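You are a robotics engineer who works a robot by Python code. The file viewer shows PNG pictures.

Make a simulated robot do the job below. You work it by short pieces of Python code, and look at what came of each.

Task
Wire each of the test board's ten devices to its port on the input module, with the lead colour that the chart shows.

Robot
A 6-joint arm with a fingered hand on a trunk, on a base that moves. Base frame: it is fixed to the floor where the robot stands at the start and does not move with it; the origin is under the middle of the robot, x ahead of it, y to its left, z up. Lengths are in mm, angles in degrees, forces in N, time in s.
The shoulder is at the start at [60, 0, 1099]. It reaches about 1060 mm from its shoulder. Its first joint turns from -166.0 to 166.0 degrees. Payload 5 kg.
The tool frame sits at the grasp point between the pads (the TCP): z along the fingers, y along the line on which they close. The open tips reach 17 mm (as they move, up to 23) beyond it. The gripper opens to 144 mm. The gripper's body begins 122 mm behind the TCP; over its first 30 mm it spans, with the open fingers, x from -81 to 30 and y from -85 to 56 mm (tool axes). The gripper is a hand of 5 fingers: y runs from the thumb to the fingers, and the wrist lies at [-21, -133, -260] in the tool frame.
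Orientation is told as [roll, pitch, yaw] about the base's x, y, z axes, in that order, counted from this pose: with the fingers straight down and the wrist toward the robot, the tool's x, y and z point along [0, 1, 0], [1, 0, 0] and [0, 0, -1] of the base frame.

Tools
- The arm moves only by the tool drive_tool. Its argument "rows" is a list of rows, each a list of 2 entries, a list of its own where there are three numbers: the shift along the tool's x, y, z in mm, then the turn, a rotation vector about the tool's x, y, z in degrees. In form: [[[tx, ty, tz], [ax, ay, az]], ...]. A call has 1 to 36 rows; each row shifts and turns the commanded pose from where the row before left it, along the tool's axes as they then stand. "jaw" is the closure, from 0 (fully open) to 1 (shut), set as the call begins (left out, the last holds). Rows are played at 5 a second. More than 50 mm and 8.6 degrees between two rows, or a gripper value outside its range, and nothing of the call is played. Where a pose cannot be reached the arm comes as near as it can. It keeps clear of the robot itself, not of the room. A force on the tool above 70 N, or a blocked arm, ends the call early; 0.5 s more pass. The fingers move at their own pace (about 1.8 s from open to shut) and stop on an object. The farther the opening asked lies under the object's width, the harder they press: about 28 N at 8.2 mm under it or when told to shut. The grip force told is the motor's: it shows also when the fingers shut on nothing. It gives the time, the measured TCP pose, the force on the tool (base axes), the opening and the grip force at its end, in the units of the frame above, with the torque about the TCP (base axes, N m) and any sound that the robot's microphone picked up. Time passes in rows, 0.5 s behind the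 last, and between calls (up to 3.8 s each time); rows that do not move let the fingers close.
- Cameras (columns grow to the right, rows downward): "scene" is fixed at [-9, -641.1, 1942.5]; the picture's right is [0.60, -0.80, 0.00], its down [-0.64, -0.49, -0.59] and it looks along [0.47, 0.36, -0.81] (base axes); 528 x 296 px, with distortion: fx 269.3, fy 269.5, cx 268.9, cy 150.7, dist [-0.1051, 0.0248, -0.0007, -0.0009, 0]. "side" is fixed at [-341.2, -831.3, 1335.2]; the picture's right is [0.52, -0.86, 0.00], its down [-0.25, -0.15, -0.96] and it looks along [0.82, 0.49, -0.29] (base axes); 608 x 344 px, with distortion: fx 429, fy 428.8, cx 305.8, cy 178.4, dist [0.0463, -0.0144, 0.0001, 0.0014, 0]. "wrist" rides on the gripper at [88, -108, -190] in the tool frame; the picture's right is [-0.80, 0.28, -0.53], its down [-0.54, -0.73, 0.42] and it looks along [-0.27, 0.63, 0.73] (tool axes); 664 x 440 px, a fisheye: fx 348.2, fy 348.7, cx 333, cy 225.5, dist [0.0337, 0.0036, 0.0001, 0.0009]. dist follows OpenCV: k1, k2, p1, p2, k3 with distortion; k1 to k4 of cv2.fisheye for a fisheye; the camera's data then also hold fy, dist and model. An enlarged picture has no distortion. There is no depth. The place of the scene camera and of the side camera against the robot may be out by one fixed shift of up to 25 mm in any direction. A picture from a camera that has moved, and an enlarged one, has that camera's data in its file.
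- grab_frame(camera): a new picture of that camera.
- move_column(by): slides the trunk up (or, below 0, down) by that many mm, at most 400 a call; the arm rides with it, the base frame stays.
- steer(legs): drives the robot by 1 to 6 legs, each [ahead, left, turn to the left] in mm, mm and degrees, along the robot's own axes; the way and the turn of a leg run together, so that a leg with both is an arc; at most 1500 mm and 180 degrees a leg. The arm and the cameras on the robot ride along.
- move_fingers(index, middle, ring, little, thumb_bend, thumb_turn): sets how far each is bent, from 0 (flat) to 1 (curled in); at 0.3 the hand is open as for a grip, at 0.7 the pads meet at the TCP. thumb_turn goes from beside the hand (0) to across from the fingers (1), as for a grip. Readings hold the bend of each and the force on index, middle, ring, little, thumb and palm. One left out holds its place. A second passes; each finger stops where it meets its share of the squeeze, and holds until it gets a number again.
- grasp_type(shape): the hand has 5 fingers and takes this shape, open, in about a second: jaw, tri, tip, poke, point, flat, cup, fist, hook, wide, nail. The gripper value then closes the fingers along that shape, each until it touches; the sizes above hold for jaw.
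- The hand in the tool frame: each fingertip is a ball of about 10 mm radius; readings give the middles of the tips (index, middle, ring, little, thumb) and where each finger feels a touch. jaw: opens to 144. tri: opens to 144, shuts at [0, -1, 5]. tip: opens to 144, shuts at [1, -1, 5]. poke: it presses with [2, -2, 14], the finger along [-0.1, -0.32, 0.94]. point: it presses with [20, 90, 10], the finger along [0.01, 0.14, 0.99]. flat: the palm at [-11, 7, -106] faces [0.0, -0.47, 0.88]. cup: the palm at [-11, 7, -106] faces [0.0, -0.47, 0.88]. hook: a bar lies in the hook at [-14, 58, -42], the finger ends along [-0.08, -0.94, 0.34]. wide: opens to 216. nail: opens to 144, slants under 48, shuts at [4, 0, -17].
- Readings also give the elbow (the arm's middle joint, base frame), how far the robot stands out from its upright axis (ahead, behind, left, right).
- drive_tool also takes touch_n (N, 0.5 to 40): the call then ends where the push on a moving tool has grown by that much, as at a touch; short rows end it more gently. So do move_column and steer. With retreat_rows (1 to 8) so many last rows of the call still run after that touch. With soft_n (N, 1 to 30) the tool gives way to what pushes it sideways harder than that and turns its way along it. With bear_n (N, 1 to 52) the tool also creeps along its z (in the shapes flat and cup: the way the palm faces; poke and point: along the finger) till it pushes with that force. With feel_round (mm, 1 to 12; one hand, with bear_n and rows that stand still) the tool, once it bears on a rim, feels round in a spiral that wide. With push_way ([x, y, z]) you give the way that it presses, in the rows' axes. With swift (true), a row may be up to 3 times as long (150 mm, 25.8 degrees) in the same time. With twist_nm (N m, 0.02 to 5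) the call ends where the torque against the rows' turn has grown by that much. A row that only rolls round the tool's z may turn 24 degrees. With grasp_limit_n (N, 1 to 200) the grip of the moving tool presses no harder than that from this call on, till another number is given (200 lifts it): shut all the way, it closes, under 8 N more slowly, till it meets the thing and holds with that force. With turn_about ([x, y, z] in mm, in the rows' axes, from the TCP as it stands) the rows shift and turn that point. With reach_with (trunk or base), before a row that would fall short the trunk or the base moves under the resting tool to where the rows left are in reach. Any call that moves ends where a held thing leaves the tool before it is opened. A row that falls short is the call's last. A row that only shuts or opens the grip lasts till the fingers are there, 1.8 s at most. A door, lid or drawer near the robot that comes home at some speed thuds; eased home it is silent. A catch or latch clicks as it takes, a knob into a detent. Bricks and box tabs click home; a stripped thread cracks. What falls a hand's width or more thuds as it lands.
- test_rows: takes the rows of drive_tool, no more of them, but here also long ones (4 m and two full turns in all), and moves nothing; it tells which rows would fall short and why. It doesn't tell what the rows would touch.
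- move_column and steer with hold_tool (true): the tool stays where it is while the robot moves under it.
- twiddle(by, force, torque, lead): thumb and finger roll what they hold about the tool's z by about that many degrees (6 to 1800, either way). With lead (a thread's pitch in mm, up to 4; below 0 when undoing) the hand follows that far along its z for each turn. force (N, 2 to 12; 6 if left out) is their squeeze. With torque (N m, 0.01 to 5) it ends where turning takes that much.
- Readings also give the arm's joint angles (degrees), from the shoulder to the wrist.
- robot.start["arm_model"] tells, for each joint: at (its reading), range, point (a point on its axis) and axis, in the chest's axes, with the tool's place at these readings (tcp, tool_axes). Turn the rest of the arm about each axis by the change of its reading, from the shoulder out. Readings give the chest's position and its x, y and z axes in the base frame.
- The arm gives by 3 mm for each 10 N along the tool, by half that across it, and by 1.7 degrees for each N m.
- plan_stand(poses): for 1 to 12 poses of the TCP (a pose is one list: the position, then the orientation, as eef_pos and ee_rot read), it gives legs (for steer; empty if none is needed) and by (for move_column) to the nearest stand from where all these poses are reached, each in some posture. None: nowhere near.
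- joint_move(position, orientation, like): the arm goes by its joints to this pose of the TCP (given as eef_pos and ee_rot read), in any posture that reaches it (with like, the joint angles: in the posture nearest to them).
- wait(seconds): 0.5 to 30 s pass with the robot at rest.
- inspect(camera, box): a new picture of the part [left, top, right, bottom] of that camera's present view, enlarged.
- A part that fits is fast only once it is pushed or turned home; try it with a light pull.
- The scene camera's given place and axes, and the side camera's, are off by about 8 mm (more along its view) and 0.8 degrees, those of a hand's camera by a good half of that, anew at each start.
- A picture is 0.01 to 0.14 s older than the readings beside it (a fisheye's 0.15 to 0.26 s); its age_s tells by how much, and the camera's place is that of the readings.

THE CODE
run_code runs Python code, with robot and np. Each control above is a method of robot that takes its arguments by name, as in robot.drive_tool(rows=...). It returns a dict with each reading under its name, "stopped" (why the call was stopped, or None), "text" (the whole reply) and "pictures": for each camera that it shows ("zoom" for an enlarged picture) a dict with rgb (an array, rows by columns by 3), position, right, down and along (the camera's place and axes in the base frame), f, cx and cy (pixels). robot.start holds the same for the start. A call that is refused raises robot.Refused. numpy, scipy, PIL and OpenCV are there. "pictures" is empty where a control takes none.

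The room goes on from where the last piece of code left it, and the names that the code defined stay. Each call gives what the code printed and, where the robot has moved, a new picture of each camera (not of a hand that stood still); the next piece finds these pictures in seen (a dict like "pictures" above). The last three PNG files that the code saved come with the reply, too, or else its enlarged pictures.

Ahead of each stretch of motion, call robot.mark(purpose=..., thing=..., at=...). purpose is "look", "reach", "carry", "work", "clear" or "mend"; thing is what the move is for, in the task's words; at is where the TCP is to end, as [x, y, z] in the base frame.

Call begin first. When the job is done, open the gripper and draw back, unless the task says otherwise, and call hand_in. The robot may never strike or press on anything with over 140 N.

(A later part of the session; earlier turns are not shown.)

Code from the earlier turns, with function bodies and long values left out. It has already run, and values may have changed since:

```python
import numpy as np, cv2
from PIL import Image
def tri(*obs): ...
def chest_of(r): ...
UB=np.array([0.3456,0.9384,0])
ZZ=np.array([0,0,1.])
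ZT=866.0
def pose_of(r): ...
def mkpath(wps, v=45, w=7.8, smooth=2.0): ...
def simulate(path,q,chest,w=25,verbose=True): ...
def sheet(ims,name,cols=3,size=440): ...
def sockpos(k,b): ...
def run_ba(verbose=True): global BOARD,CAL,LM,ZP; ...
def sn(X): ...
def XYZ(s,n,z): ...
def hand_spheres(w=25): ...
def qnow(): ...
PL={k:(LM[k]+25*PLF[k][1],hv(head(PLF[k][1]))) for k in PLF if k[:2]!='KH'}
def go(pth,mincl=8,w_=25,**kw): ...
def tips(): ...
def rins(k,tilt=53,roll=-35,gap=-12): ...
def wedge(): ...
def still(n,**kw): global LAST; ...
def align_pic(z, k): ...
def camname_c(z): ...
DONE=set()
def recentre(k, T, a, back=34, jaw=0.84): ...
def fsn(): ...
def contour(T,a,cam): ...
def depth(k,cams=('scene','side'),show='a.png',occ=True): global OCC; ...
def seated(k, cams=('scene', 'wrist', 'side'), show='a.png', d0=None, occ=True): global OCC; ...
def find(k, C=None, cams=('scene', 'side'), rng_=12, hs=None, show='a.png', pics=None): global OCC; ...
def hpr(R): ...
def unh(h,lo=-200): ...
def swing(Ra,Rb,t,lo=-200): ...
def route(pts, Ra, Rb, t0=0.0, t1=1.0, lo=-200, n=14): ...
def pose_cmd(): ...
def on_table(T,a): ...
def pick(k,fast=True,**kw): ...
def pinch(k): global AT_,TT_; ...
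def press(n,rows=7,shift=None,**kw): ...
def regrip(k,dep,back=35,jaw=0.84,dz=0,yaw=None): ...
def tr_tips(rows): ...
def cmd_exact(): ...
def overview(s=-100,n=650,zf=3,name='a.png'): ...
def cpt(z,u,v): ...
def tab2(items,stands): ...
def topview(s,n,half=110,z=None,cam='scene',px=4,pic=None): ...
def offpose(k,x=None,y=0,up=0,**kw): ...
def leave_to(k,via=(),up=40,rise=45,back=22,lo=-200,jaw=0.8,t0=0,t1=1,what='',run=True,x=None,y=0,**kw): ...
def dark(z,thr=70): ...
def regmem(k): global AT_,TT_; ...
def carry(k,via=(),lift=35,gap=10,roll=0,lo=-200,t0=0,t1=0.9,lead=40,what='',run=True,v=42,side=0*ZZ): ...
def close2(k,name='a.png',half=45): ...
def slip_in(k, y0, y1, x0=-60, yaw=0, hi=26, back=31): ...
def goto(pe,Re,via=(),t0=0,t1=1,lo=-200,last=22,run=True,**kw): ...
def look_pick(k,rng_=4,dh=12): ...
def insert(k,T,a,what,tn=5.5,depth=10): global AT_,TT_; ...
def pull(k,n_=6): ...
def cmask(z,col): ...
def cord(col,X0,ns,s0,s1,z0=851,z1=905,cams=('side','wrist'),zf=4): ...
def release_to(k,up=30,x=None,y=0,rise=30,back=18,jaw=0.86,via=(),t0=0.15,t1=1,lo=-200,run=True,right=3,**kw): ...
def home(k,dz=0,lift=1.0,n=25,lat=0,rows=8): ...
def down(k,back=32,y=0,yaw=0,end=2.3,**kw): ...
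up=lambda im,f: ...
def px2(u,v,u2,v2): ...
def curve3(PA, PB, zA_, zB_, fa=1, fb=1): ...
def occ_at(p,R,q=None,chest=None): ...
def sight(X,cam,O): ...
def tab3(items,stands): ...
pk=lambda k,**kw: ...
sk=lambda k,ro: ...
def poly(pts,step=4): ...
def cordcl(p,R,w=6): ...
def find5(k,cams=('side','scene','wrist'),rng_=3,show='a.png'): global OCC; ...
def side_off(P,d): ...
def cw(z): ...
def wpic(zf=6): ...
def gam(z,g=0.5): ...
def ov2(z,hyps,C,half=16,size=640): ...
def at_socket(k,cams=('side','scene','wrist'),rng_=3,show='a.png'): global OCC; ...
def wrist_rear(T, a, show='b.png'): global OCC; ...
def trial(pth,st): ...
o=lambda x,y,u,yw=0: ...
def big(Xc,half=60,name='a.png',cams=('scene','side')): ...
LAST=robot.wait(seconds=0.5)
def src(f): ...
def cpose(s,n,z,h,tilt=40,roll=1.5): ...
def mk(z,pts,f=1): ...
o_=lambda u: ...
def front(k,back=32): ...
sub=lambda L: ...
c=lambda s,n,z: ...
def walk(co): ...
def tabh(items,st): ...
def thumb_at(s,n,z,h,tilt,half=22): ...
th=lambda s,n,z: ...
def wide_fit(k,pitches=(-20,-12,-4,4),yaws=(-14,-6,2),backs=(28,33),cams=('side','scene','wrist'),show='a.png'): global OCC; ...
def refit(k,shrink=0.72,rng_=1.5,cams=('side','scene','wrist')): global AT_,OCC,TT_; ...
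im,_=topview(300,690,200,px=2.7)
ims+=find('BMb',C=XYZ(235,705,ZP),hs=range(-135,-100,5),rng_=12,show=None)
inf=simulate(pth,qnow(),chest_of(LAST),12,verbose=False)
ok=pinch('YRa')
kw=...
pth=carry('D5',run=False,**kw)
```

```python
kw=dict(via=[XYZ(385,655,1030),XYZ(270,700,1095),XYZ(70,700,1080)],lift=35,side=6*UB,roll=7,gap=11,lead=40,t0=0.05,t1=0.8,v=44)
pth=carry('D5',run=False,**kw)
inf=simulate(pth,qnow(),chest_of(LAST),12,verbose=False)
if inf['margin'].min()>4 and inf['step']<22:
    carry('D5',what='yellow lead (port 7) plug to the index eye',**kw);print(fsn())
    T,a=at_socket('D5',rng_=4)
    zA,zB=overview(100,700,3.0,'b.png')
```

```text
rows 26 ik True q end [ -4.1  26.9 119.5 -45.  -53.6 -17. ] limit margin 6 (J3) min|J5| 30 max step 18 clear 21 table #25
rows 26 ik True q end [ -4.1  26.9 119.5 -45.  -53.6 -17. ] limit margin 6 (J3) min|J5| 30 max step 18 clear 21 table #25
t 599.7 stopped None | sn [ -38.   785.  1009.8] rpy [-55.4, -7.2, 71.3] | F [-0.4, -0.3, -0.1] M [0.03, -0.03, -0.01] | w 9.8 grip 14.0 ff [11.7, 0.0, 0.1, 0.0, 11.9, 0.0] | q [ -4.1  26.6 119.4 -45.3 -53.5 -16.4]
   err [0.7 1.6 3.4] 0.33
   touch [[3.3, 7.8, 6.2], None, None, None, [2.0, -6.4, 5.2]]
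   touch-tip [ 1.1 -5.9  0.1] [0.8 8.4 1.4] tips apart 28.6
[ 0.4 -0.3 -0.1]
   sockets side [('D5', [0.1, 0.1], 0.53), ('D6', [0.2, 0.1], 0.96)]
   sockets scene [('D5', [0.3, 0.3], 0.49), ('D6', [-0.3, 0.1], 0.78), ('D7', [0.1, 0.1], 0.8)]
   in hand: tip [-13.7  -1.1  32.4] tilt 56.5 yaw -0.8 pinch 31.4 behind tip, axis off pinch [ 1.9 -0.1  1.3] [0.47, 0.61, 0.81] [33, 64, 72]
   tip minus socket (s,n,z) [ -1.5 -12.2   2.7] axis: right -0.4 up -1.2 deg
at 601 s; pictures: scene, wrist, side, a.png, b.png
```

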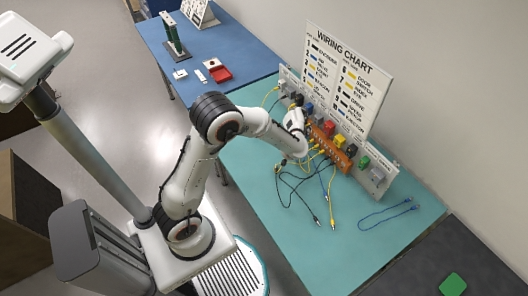

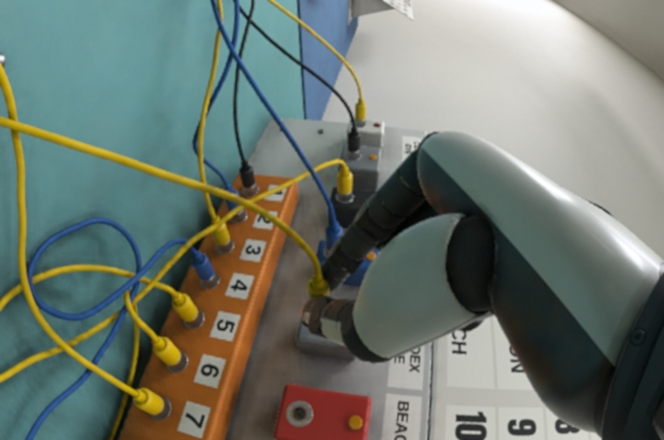

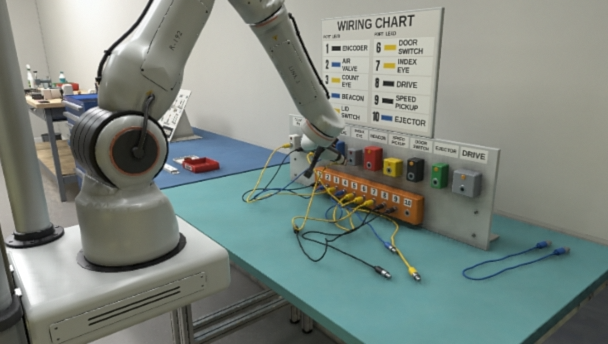

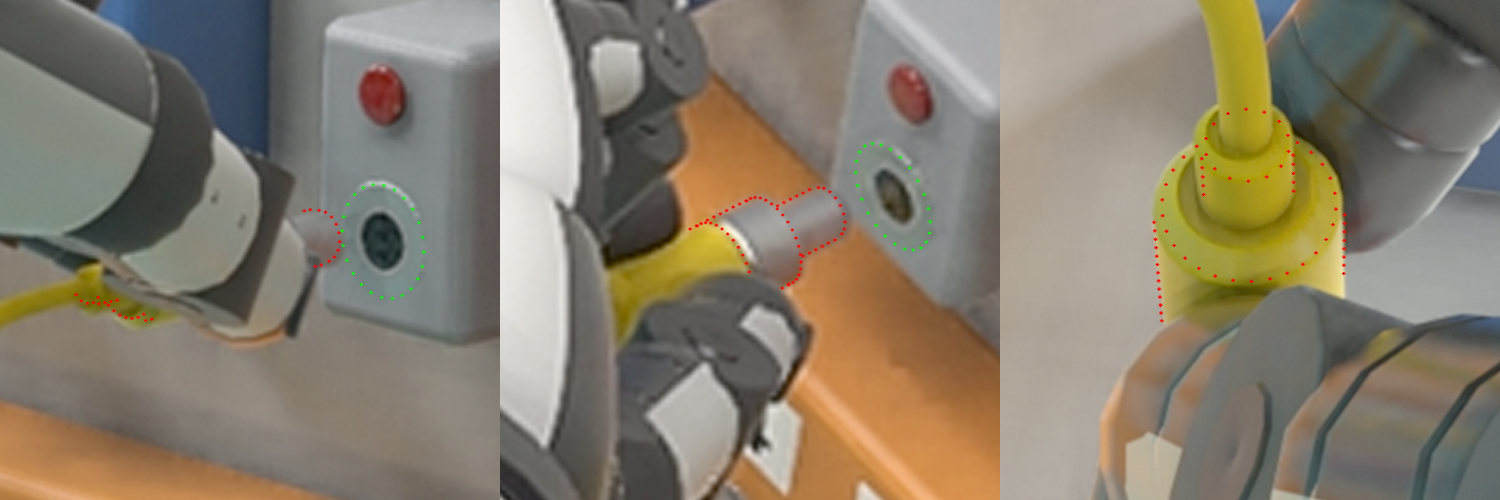

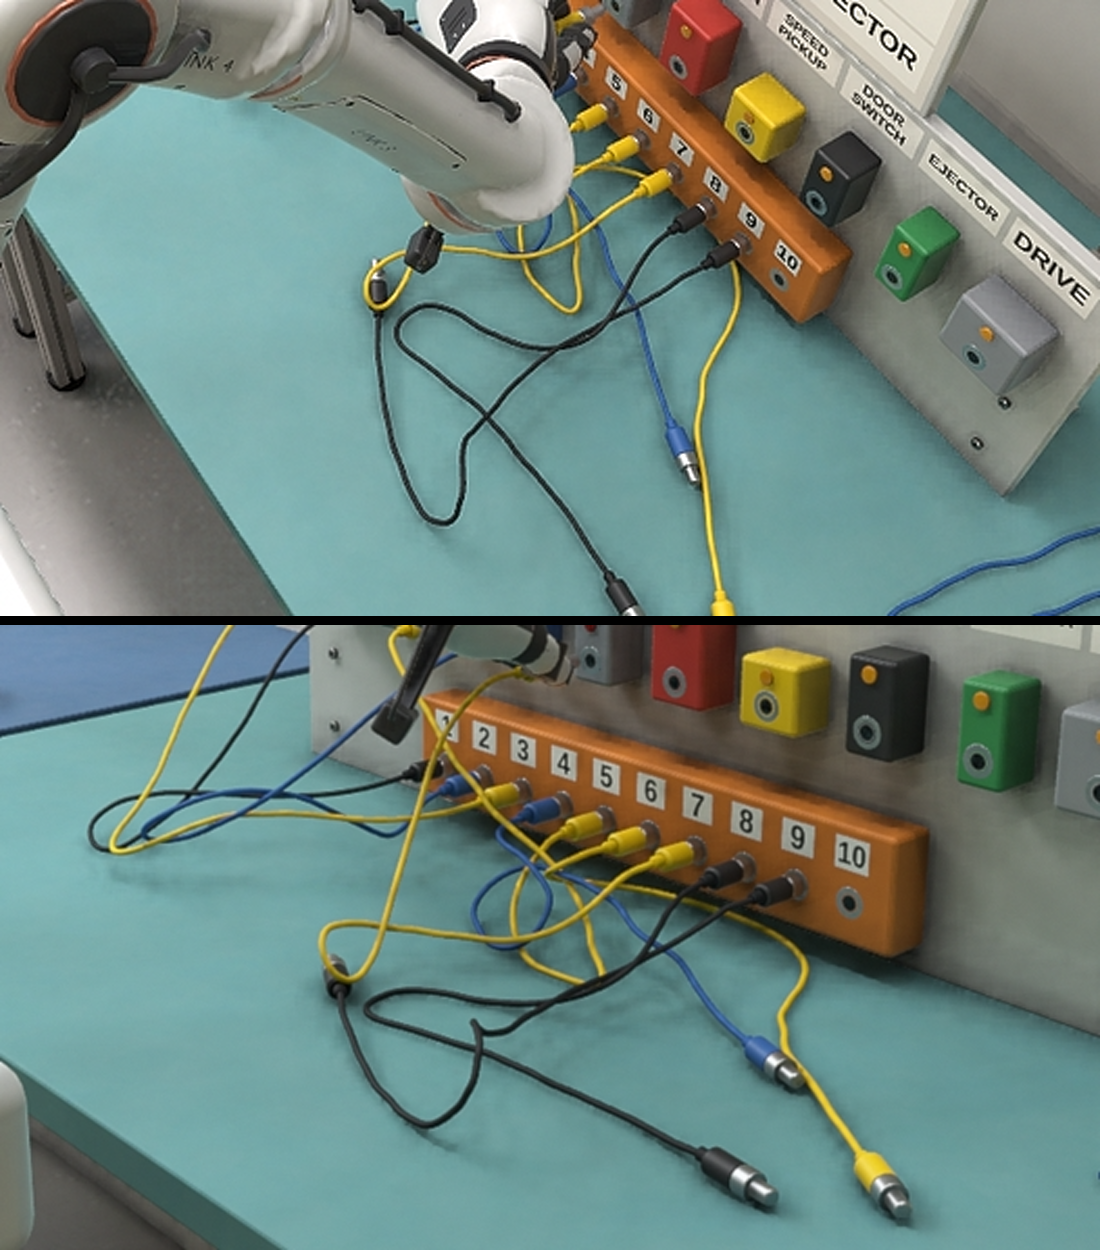

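```python
insert('D5',T,a,'yellow lead (port 7) plug into the index eye',tn=6.5)
```

```text
rows 12 ik True q end [ -3.9  29.3 116.3 -44.3 -53.7 -17.4] limit margin 27 (J3) min|J5| 53 max step 1 clear 37 devices #6
t 604.0 stopped stopped in row 12: the force on the tool changed by as much as was asked; the commanded pose now lies on the row's line, as far along as the tool got | sn [ -37.   800.9 1005.5] rpy [-56.8, -7.1, 71.2] | F [-1.8, 0.1, 0.3] M [0.02, 0.01, 0.03] | w 9.8 grip 14.1 ff [12.0, 0.1, 0.1, 0.1, 12.5, 0.0] | q [ -4.   28.8 117.3 -43.8 -54.1 -18. ]
   err [-0.2 -5.6 -0.9] 0.22
   touch [[3.1, 6.8, 6.3], None, None, None, [2.3, -7.2, 4.6]]
   tip by the readings [-0.3  3.9 -0.8]
   touch-tip [ 0.9 -6.9  0.2] [1.1 7.6 0.8] tips apart 28.6
   F [ 0.5 -1.7  0.3]
at 604 s; pictures: scene, wrist, side, a.png
```

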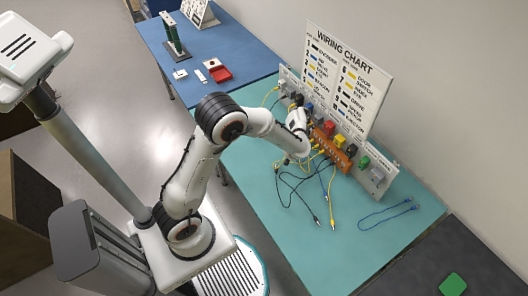

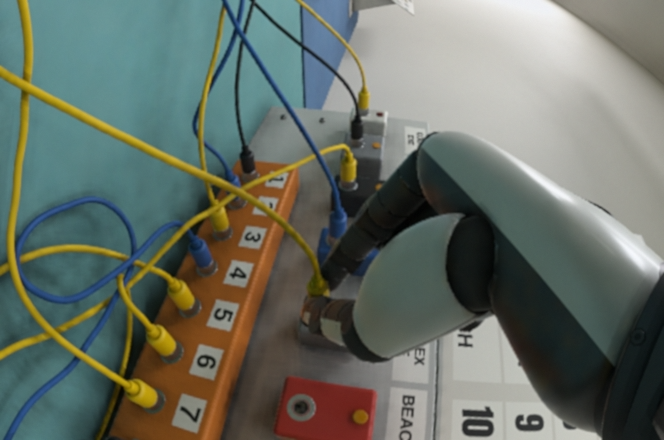

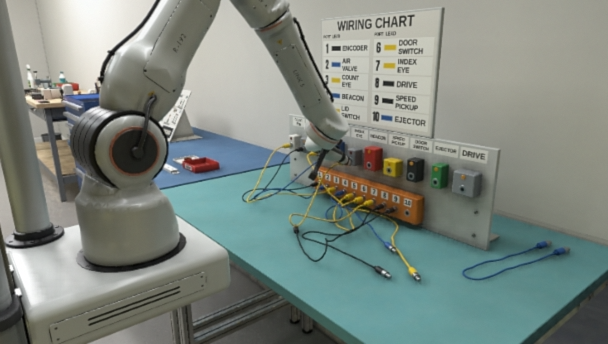

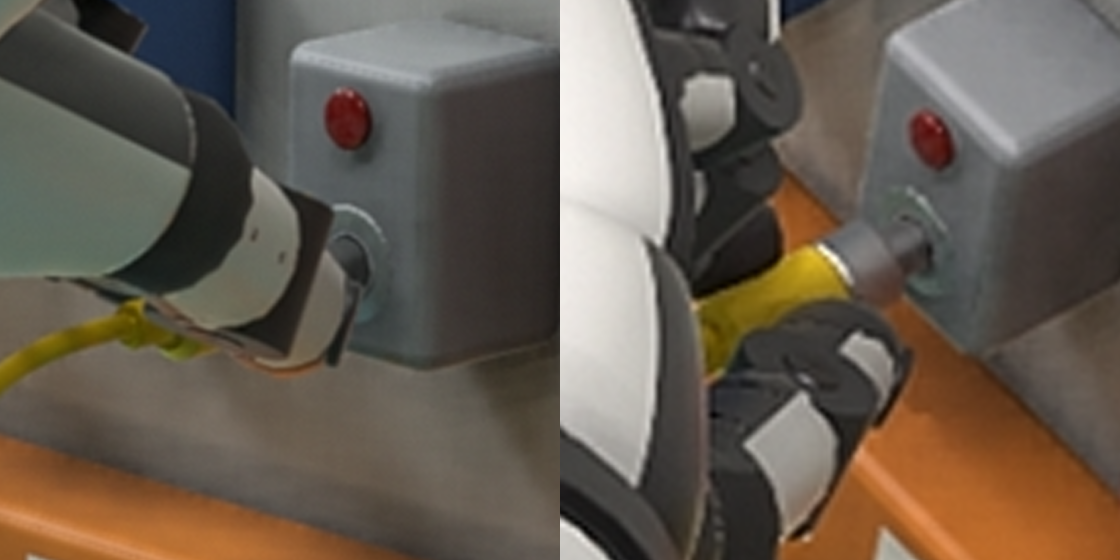

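```python
def angles():
    t=LAST['touch'];f=np.array(LAST['fingertips']);p,R=pose_of(LAST);dn=R.T@-ZZ;y=np.array([0,1,0.]);dn=dn-(dn@y)*y;dn/=np.linalg.norm(dn)
    return [round(float(np.degrees(np.arctan2((np.array(t[i])-f[i])@dn,abs((np.array(t[i])-f[i])[1])))),1) for i in (0,4)]
print(angles())
still(2,jaw=1.0,grasp_limit_n=28);wedge();print(angles(),fsn())
if max(np.abs(angles()))<20:
    ok=press(25,rows=8,shift=2.2*ZZ-1.2*UB)
    if ok: pull('D5')
close2('D5');print(DONE)
```

```text
[7.1, 10.1]
t 604.6 stopped None | sn [ -37.2  800.9 1005.5] rpy [-56.8, -7.1, 71.2] | F [-1.5, -0.1, 0.9] M [-0.02, 0.01, -0.01] | w 9.4 grip 28.0 ff [24.1, 0.0, 0.0, 0.0, 24.6, 0.0] | q [ -4.   28.8 117.2 -43.8 -54.  -18. ]
   touch [[3.2, 7.4, 5.9], None, None, None, [1.9, -6.5, 4.6]]
   touch-tip [ 1.3 -5.8  0.6] [0.7 8.3 0.8] tips apart 28.0
[13.7, 7.0] [ 0.6 -1.4  0.9]
t 606.4 stopped None | sn [ -37.   811.  1008.2] rpy [-56.4, -6.9, 71.4] | F [-23.0, 6.0, 3.5] M [0.03, 0.15, 0.04] | w 9.6 grip 28.0 ff [28.2, 0.1, 0.0, 0.0, 31.3, 0.0] | q [ -3.7  29.8 114.6 -46.5 -53.  -15.5]
    heard snap
   touch [[4.5, 7.5, 5.8], None, None, None, [3.8, -7.4, 5.4]]
   touch-tip [ 1.7 -5.1  1.5] [1.4 6.2 1.1] tips apart 26.2
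   F [  2.1 -23.7   3.5] advance [ 0.2 10.1  2.7] heard snap
t 607.7 stopped None | sn [ -36.7  808.8 1007.8] rpy [-56.9, -7.1, 71.1] | F [4.1, -0.2, 0.1] M [0.03, -0.03, -0.02] | w 9.4 grip 28.3 ff [24.7, 0.1, 0.0, 0.1, 24.3, 0.0] | q [ -3.8  29.2 116.  -44.7 -53.6 -17.1]
   touch [[4.0, 7.1, 6.4], None, None, None, [3.0, -7.7, 4.9]]
   pull [-1.2  3.9  0.1] moved [ 0.3 -2.2 -0.4] HOLDS
{'P8', 'D5', 'D4', 'D2', 'P7', 'P6', 'P2', 'P5', 'P9', 'P3', 'P1', 'P4', 'D1', 'D3'}
at 608 s; pictures: scene, wrist, side, a.png
```

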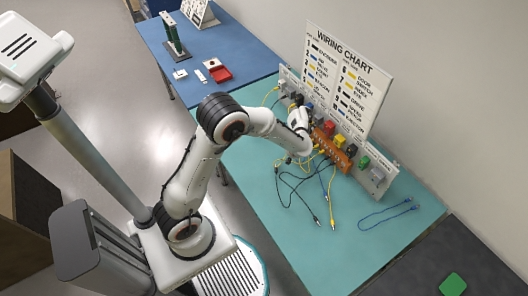

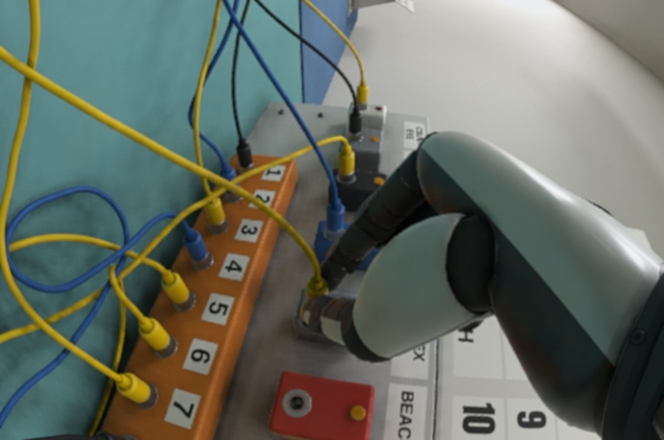

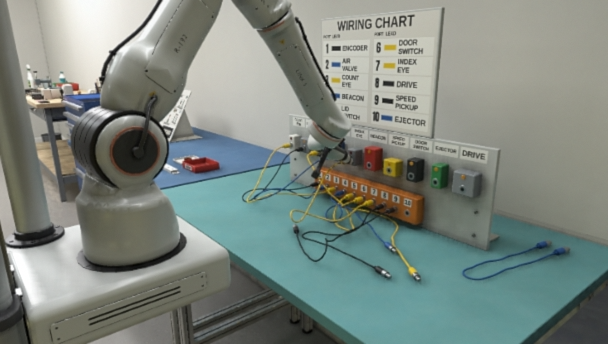

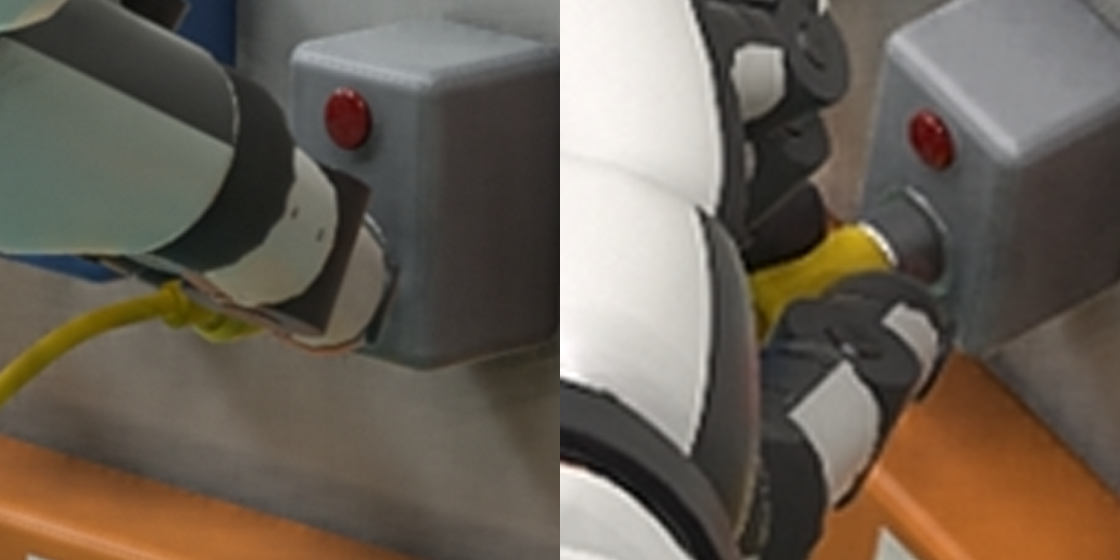

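```python
zA,zB=overview(100,690,3.4,'a.png')
cr=big(XYZ(-10,610,865),70,'b.png')
find('BMb',hs=range(-120,-100,4),rng_=5,show=None);find('KAb',C=XYZ(-15,590,ZP),hs=range(20,75,6),rng_=15,show=None)
im,_=topview(190,710,110,px=4.5);Image.fromarray(im).save('c.png')
```

```text
BMb tip [263.5 688.  857.4] heading -108.7 score 0.60
  KAb tip [-20.9 603.3 857.4] heading 58.2 score 0.42
at 608 s; pictures: a.png, b.png, c.png
```

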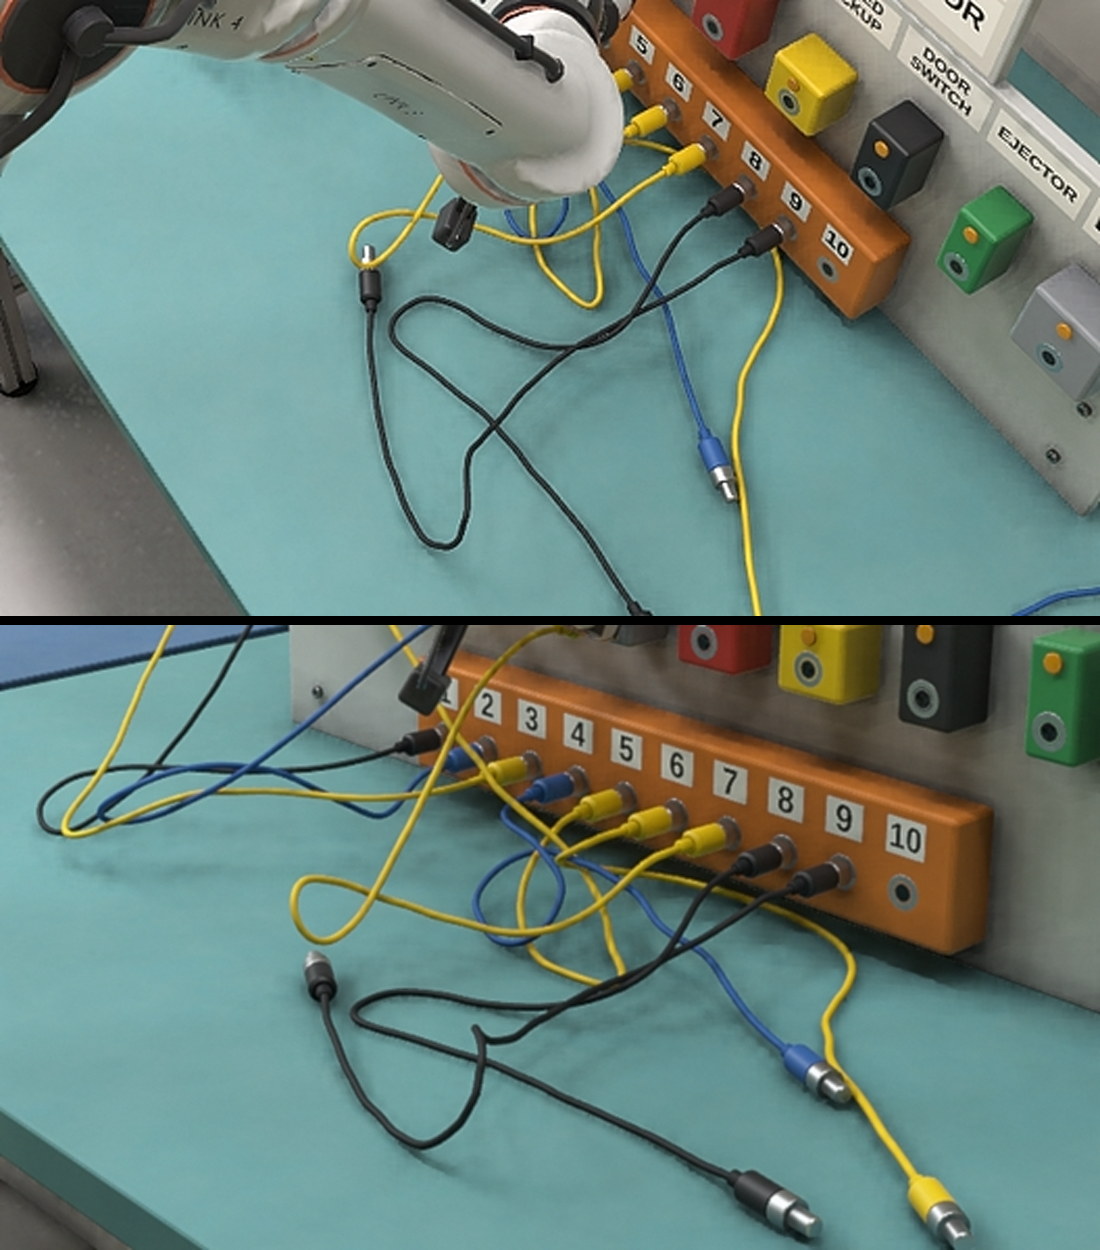

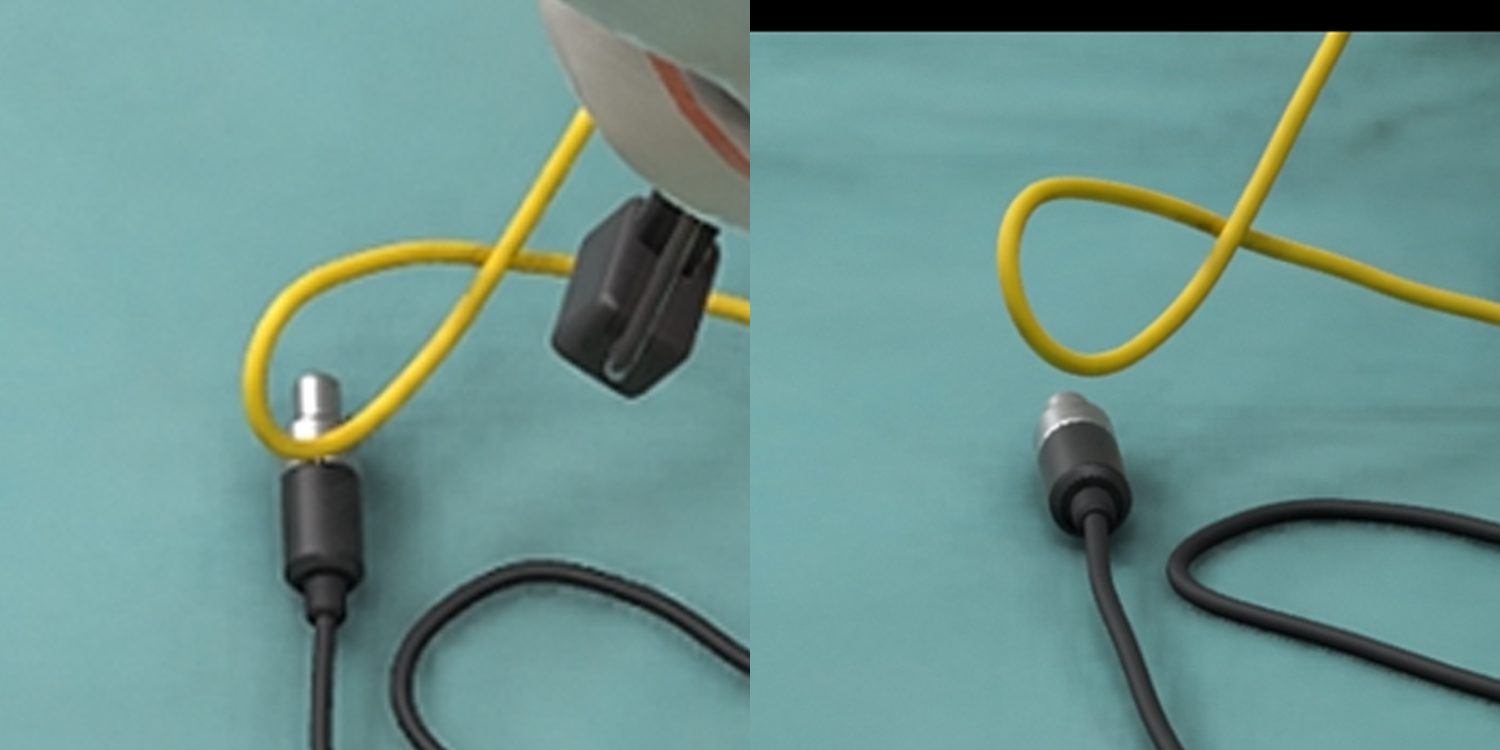

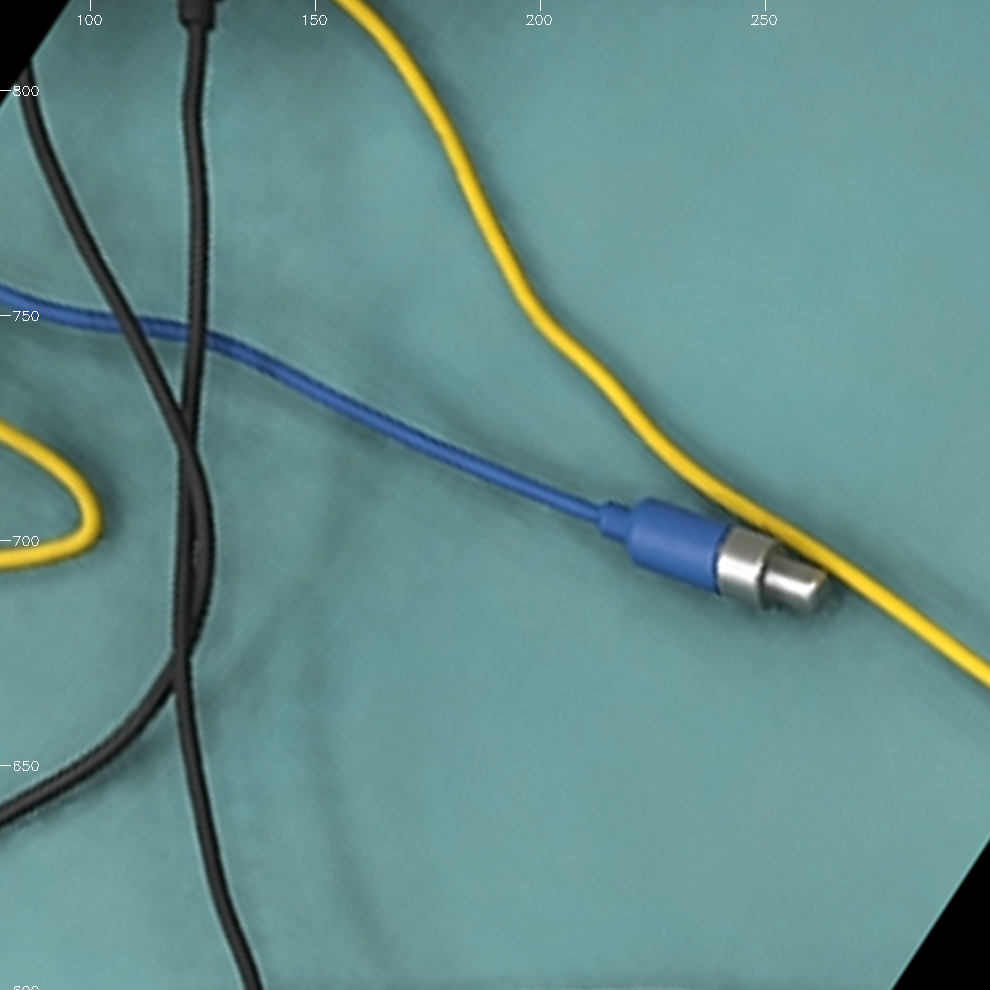

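```python
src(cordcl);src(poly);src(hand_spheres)
PAx=[(590,115),(540,195),(490,275),(430,360),(370,425),(310,450),(262,420),(252,360),(290,295),(350,263),(430,250),(500,257),(570,265),(740,308)]
PBx=[(u-750,v) for u,v in [(1340,35),(1290,130),(1240,228),(1190,305),(1140,352),(1090,366),(1040,340),(1010,280),(1012,220),(1060,187),(1140,200),(1220,228),(1330,262),(1420,292),(1495,312)]]
curve3(PAx,PBx,cr[0],cr[1])
```

```text
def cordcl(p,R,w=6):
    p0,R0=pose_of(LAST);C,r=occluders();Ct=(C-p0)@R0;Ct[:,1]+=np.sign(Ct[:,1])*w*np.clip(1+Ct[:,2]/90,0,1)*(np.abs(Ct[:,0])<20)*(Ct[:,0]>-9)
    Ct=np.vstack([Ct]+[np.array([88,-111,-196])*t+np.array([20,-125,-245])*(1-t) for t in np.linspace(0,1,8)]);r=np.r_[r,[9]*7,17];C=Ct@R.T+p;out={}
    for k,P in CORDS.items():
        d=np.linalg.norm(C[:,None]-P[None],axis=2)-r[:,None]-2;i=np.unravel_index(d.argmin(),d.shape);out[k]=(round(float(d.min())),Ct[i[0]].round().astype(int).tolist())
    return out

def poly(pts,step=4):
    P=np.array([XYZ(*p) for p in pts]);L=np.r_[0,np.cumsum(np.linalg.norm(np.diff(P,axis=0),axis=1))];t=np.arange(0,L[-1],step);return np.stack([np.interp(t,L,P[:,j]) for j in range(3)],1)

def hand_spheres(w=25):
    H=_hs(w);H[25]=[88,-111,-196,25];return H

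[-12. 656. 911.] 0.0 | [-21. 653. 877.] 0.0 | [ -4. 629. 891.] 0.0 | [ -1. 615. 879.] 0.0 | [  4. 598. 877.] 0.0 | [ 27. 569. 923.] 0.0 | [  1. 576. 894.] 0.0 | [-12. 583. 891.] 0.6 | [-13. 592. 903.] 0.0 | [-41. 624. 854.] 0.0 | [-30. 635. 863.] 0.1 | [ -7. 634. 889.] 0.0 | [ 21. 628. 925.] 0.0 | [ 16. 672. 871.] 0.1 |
at 608 s; pictures: none, as the robot has not moved
```

```python
CORDS={'YR':poly([(-37,785,1000),(-33,745,988),(-22,695,945),(-12,656,911),(-4,629,891),(2,600,877),(2,578,888),(-13,590,892),(-12,620,882),(16,672,871),(45,730,880),(60,783,895)]),
 'KA':poly([(140,783,895),(140,745,890),(136,700,878),(134,650,868),(145,600,865),(165,560,875),(200,520,868)]),
 'YM':poly([(-185,783,1000),(-150,745,975),(-60,740,920),(10,735,885)])}
pth=release_to('BMb',up=26,x=-32,yaw=15,tilt=50,rise=28,right=3,via=[XYZ(120,740,1020),XYZ(215,705,960)],t0=0.1,t1=0.9,run=False)
print([min(v[0] for v in cordcl(*x).values()) for x in pth]);print(cordcl(*offpose('BMb',-32,15,0,yaw=15,tilt=50)))
tab3([('D6t50',rins('D6',50,5),sockpos('D6',BOARD))],[(151,72,1176)])
```

```text
rows 20 ik True q end [-14.9  38.8 117.1  95.4 -61.2 -72.9] limit margin 12 (J3) min|J5| 40 max step 16 clear 37 devices #6
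[18, 18, 18, 18, 19, 20, 33, 44, 55, 65, 78, 89, 93, 89, 84, 80, 76, 61, 43, 32, 29]
{'YR': (13, [88, -111, -196]), 'KA': (8, [15, 44, -85]), 'YM': (112, [0, 15, -118])}
(151, 72, 1176) D6t50[112|-63 -51 -1] c28 v31/85
at 608 s; pictures: none, as the robot has not moved
```

```python
release_to('BMb',up=26,x=-32,yaw=15,tilt=50,rise=28,right=3,jaw=0.85,via=[XYZ(120,740,1020),XYZ(215,705,960)],t0=0.1,t1=0.9)
look_pick('BMb')
cr=big(XYZ(235,705,860),45,'b.png')
```

```text
rows 20 ik True q end [-14.9  38.8 117.1  95.4 -61.2 -72.9] limit margin 12 (J3) min|J5| 40 max step 16 clear 37 devices #6
t 612.1 stopped None | sn [229.3 697.2 888.6] rpy [-50.0, -1.4, -23.3] | F [-0.6, -0.8, 0.1] M [-0.02, 0.01, -0.01] | w 24.1 grip 0.1 ff [0.1, 0.0, 0.0, 0.1, 0.0, 0.0] | q [-14.7  38.7 117.2  95.3 -61.  -73. ]
   err [ 0.1 -1.7 -0.1] 0.18
  BMb tip [263.5 688.2 857.4] heading -108.6 score 0.58
   pinch centre: 31.3 behind the tip, 1.8 right of the axis, yaw 15.0
at 612 s; pictures: scene, wrist, side, a.png, b.png
```

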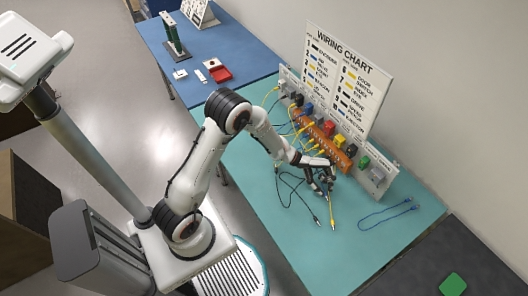

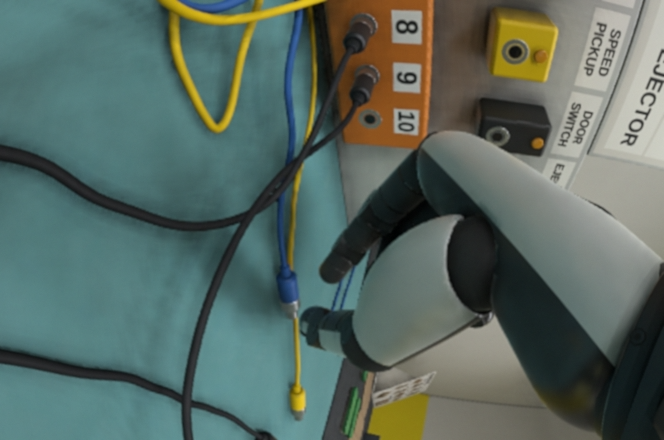

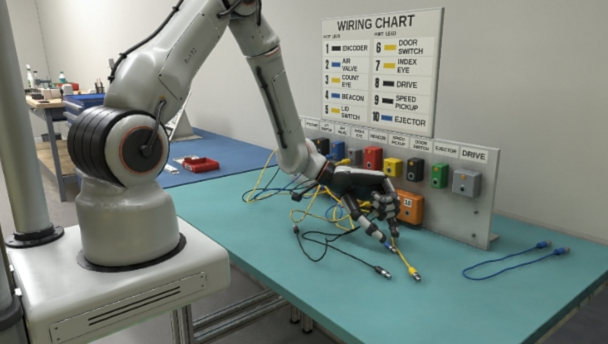

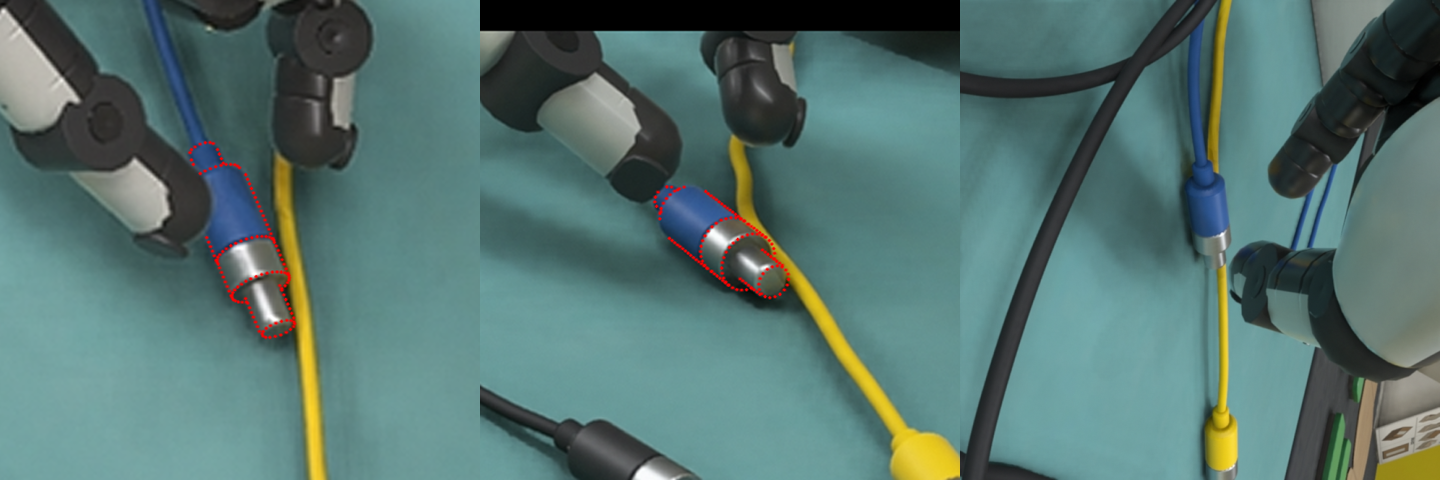

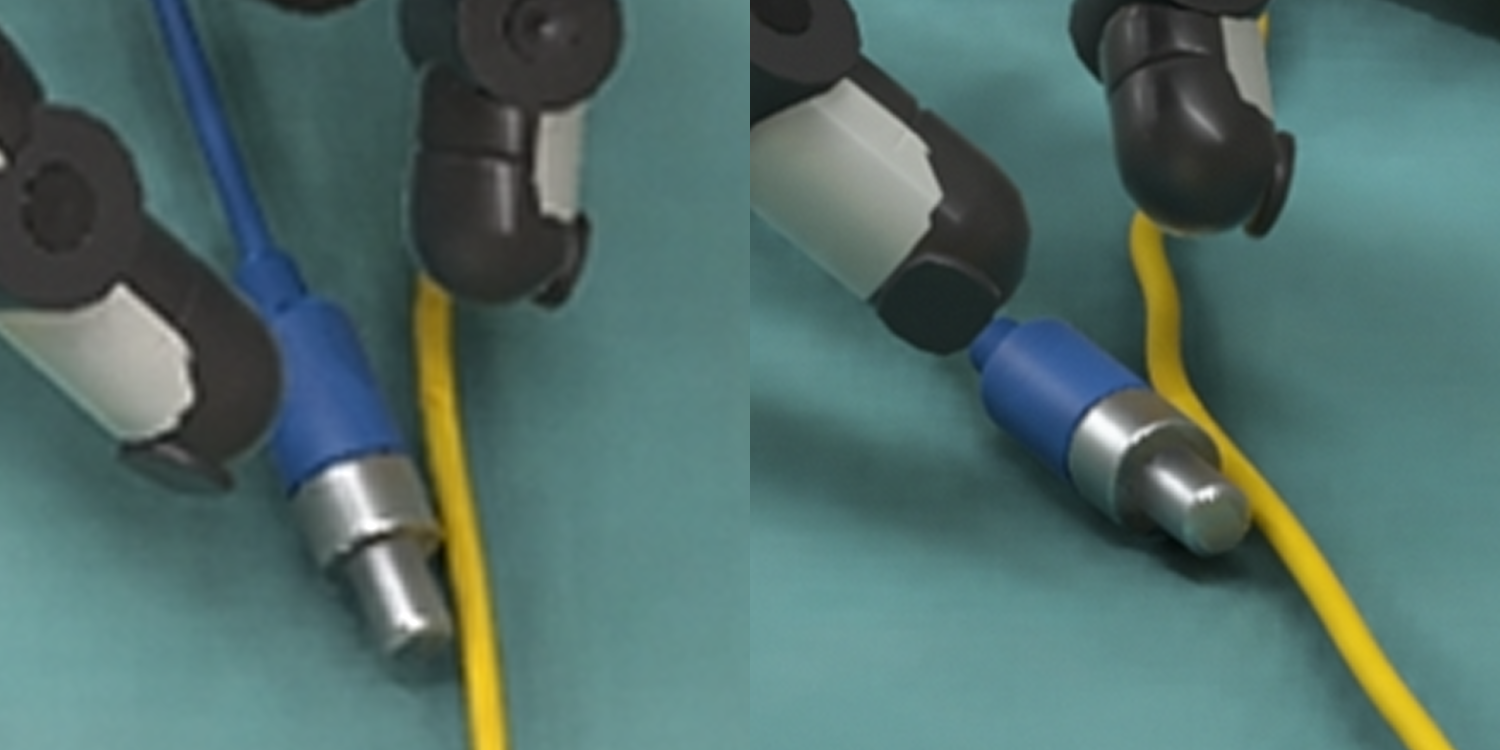

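```python
T,a=PL['BMb'];rt=np.cross(a,ZZ)
PBx=np.array([(u-750,v) for u,v in [(1148,215),(1147,250),(1162,300),(1165,350),(1180,395),(1215,445),(1260,505),(1310,575),(1370,660),(1430,745)]],float)
t=np.linspace(0,len(PBx)-1,200);Q=np.stack([np.interp(t,np.arange(len(PBx)),PBx[:,j]) for j in (0,1)],1)
for u,v in [(433,290),(432,340),(437,400),(447,470),(462,540),(476,620),(486,700)]:
    X,e=min((tri((cr[0],u,v),(cr[1],*q)) for q in Q),key=lambda x:x[1][0]);print(sn(X),'x %.0f y %.0f h %.1f'%((X-T)@a,(X-T)@rt,X[2]-ZT),e)
```

```text
[230.3 716.3 863.5] x -40 y -16 h 13.6 [0.0, 0.0]
[233.3 715.1 856.7] x -37 y -16 h 6.9 [0.0, 0.0]
[239.4 710.9 855.8] x -30 y -14 h 6.0 [0.0, 0.0]
[247.1 705.9 855.8] x -21 y -12 h 6.0 [0.0, 0.0]
[254.9 701.7 855.1] x -12 y -10 h 5.3 [0.0, 0.0]
[263.6 696.4 854.9] x -3 y -8 h 5.1 [0.0, 0.0]
[272.2 690.3 855.8] x 8 y -5 h 5.9 [0.0, 0.0]
at 612 s; pictures: none, as the robot has not moved
```

```python
p,R=pose_cmd();o_=lambda x,y,u:offpose('BMb',x,y,u,yaw=14,tilt=50)
print(cordcl(*o_(-53,9,3.5)))
go(mkpath([(p,R),o_(-52,9,20)+(10,),o_(-53,9,5)+(6,),o_(-50,1.5,3.4)+(5,),o_(-42,0.5,3.2)+(5,),o_(-31,0,3.0)+(5,)],45,8,1),touch_n=5);tips()
look_pick('BMb');cr=big(XYZ(235,705,860),45,'b.png')
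```

```text
{'YR': (13, [88, -111, -196]), 'KA': (-1, [14, 46, -72]), 'YM': (95, [0, 15, -118])}
rows 12 ik True q end [-15.   42.5 115.2  95.3 -62.1 -70.5] limit margin 30 (J3) min|J5| 61 max step 2 clear 35 table #12
t 615.2 stopped None | sn [230.5 700.7 865.4] rpy [-50.0, -1.4, -24.3] | F [0.0, -0.8, 0.7] M [-0.02, 0.0, 0.03] | w 24.1 grip 0.1 ff [0.0, 0.1, 0.0, 0.0, 0.0, 0.1] | q [-14.6  42.5 114.9  95.3 -61.7 -71.2]
   err [ 0.3  1.8 -0.3] 0.11
   tips [ 1.2 20.7  4.9] [ -0.6 -22.7   4.3] height [12.  12.7]
  BMb tip [263.7 687.9 857.4] heading -108.7 score 0.51
   pinch centre: 31.6 behind the tip, -2.0 right of the axis, yaw 14.2
at 615 s; pictures: scene, wrist, side, a.png, b.png
```

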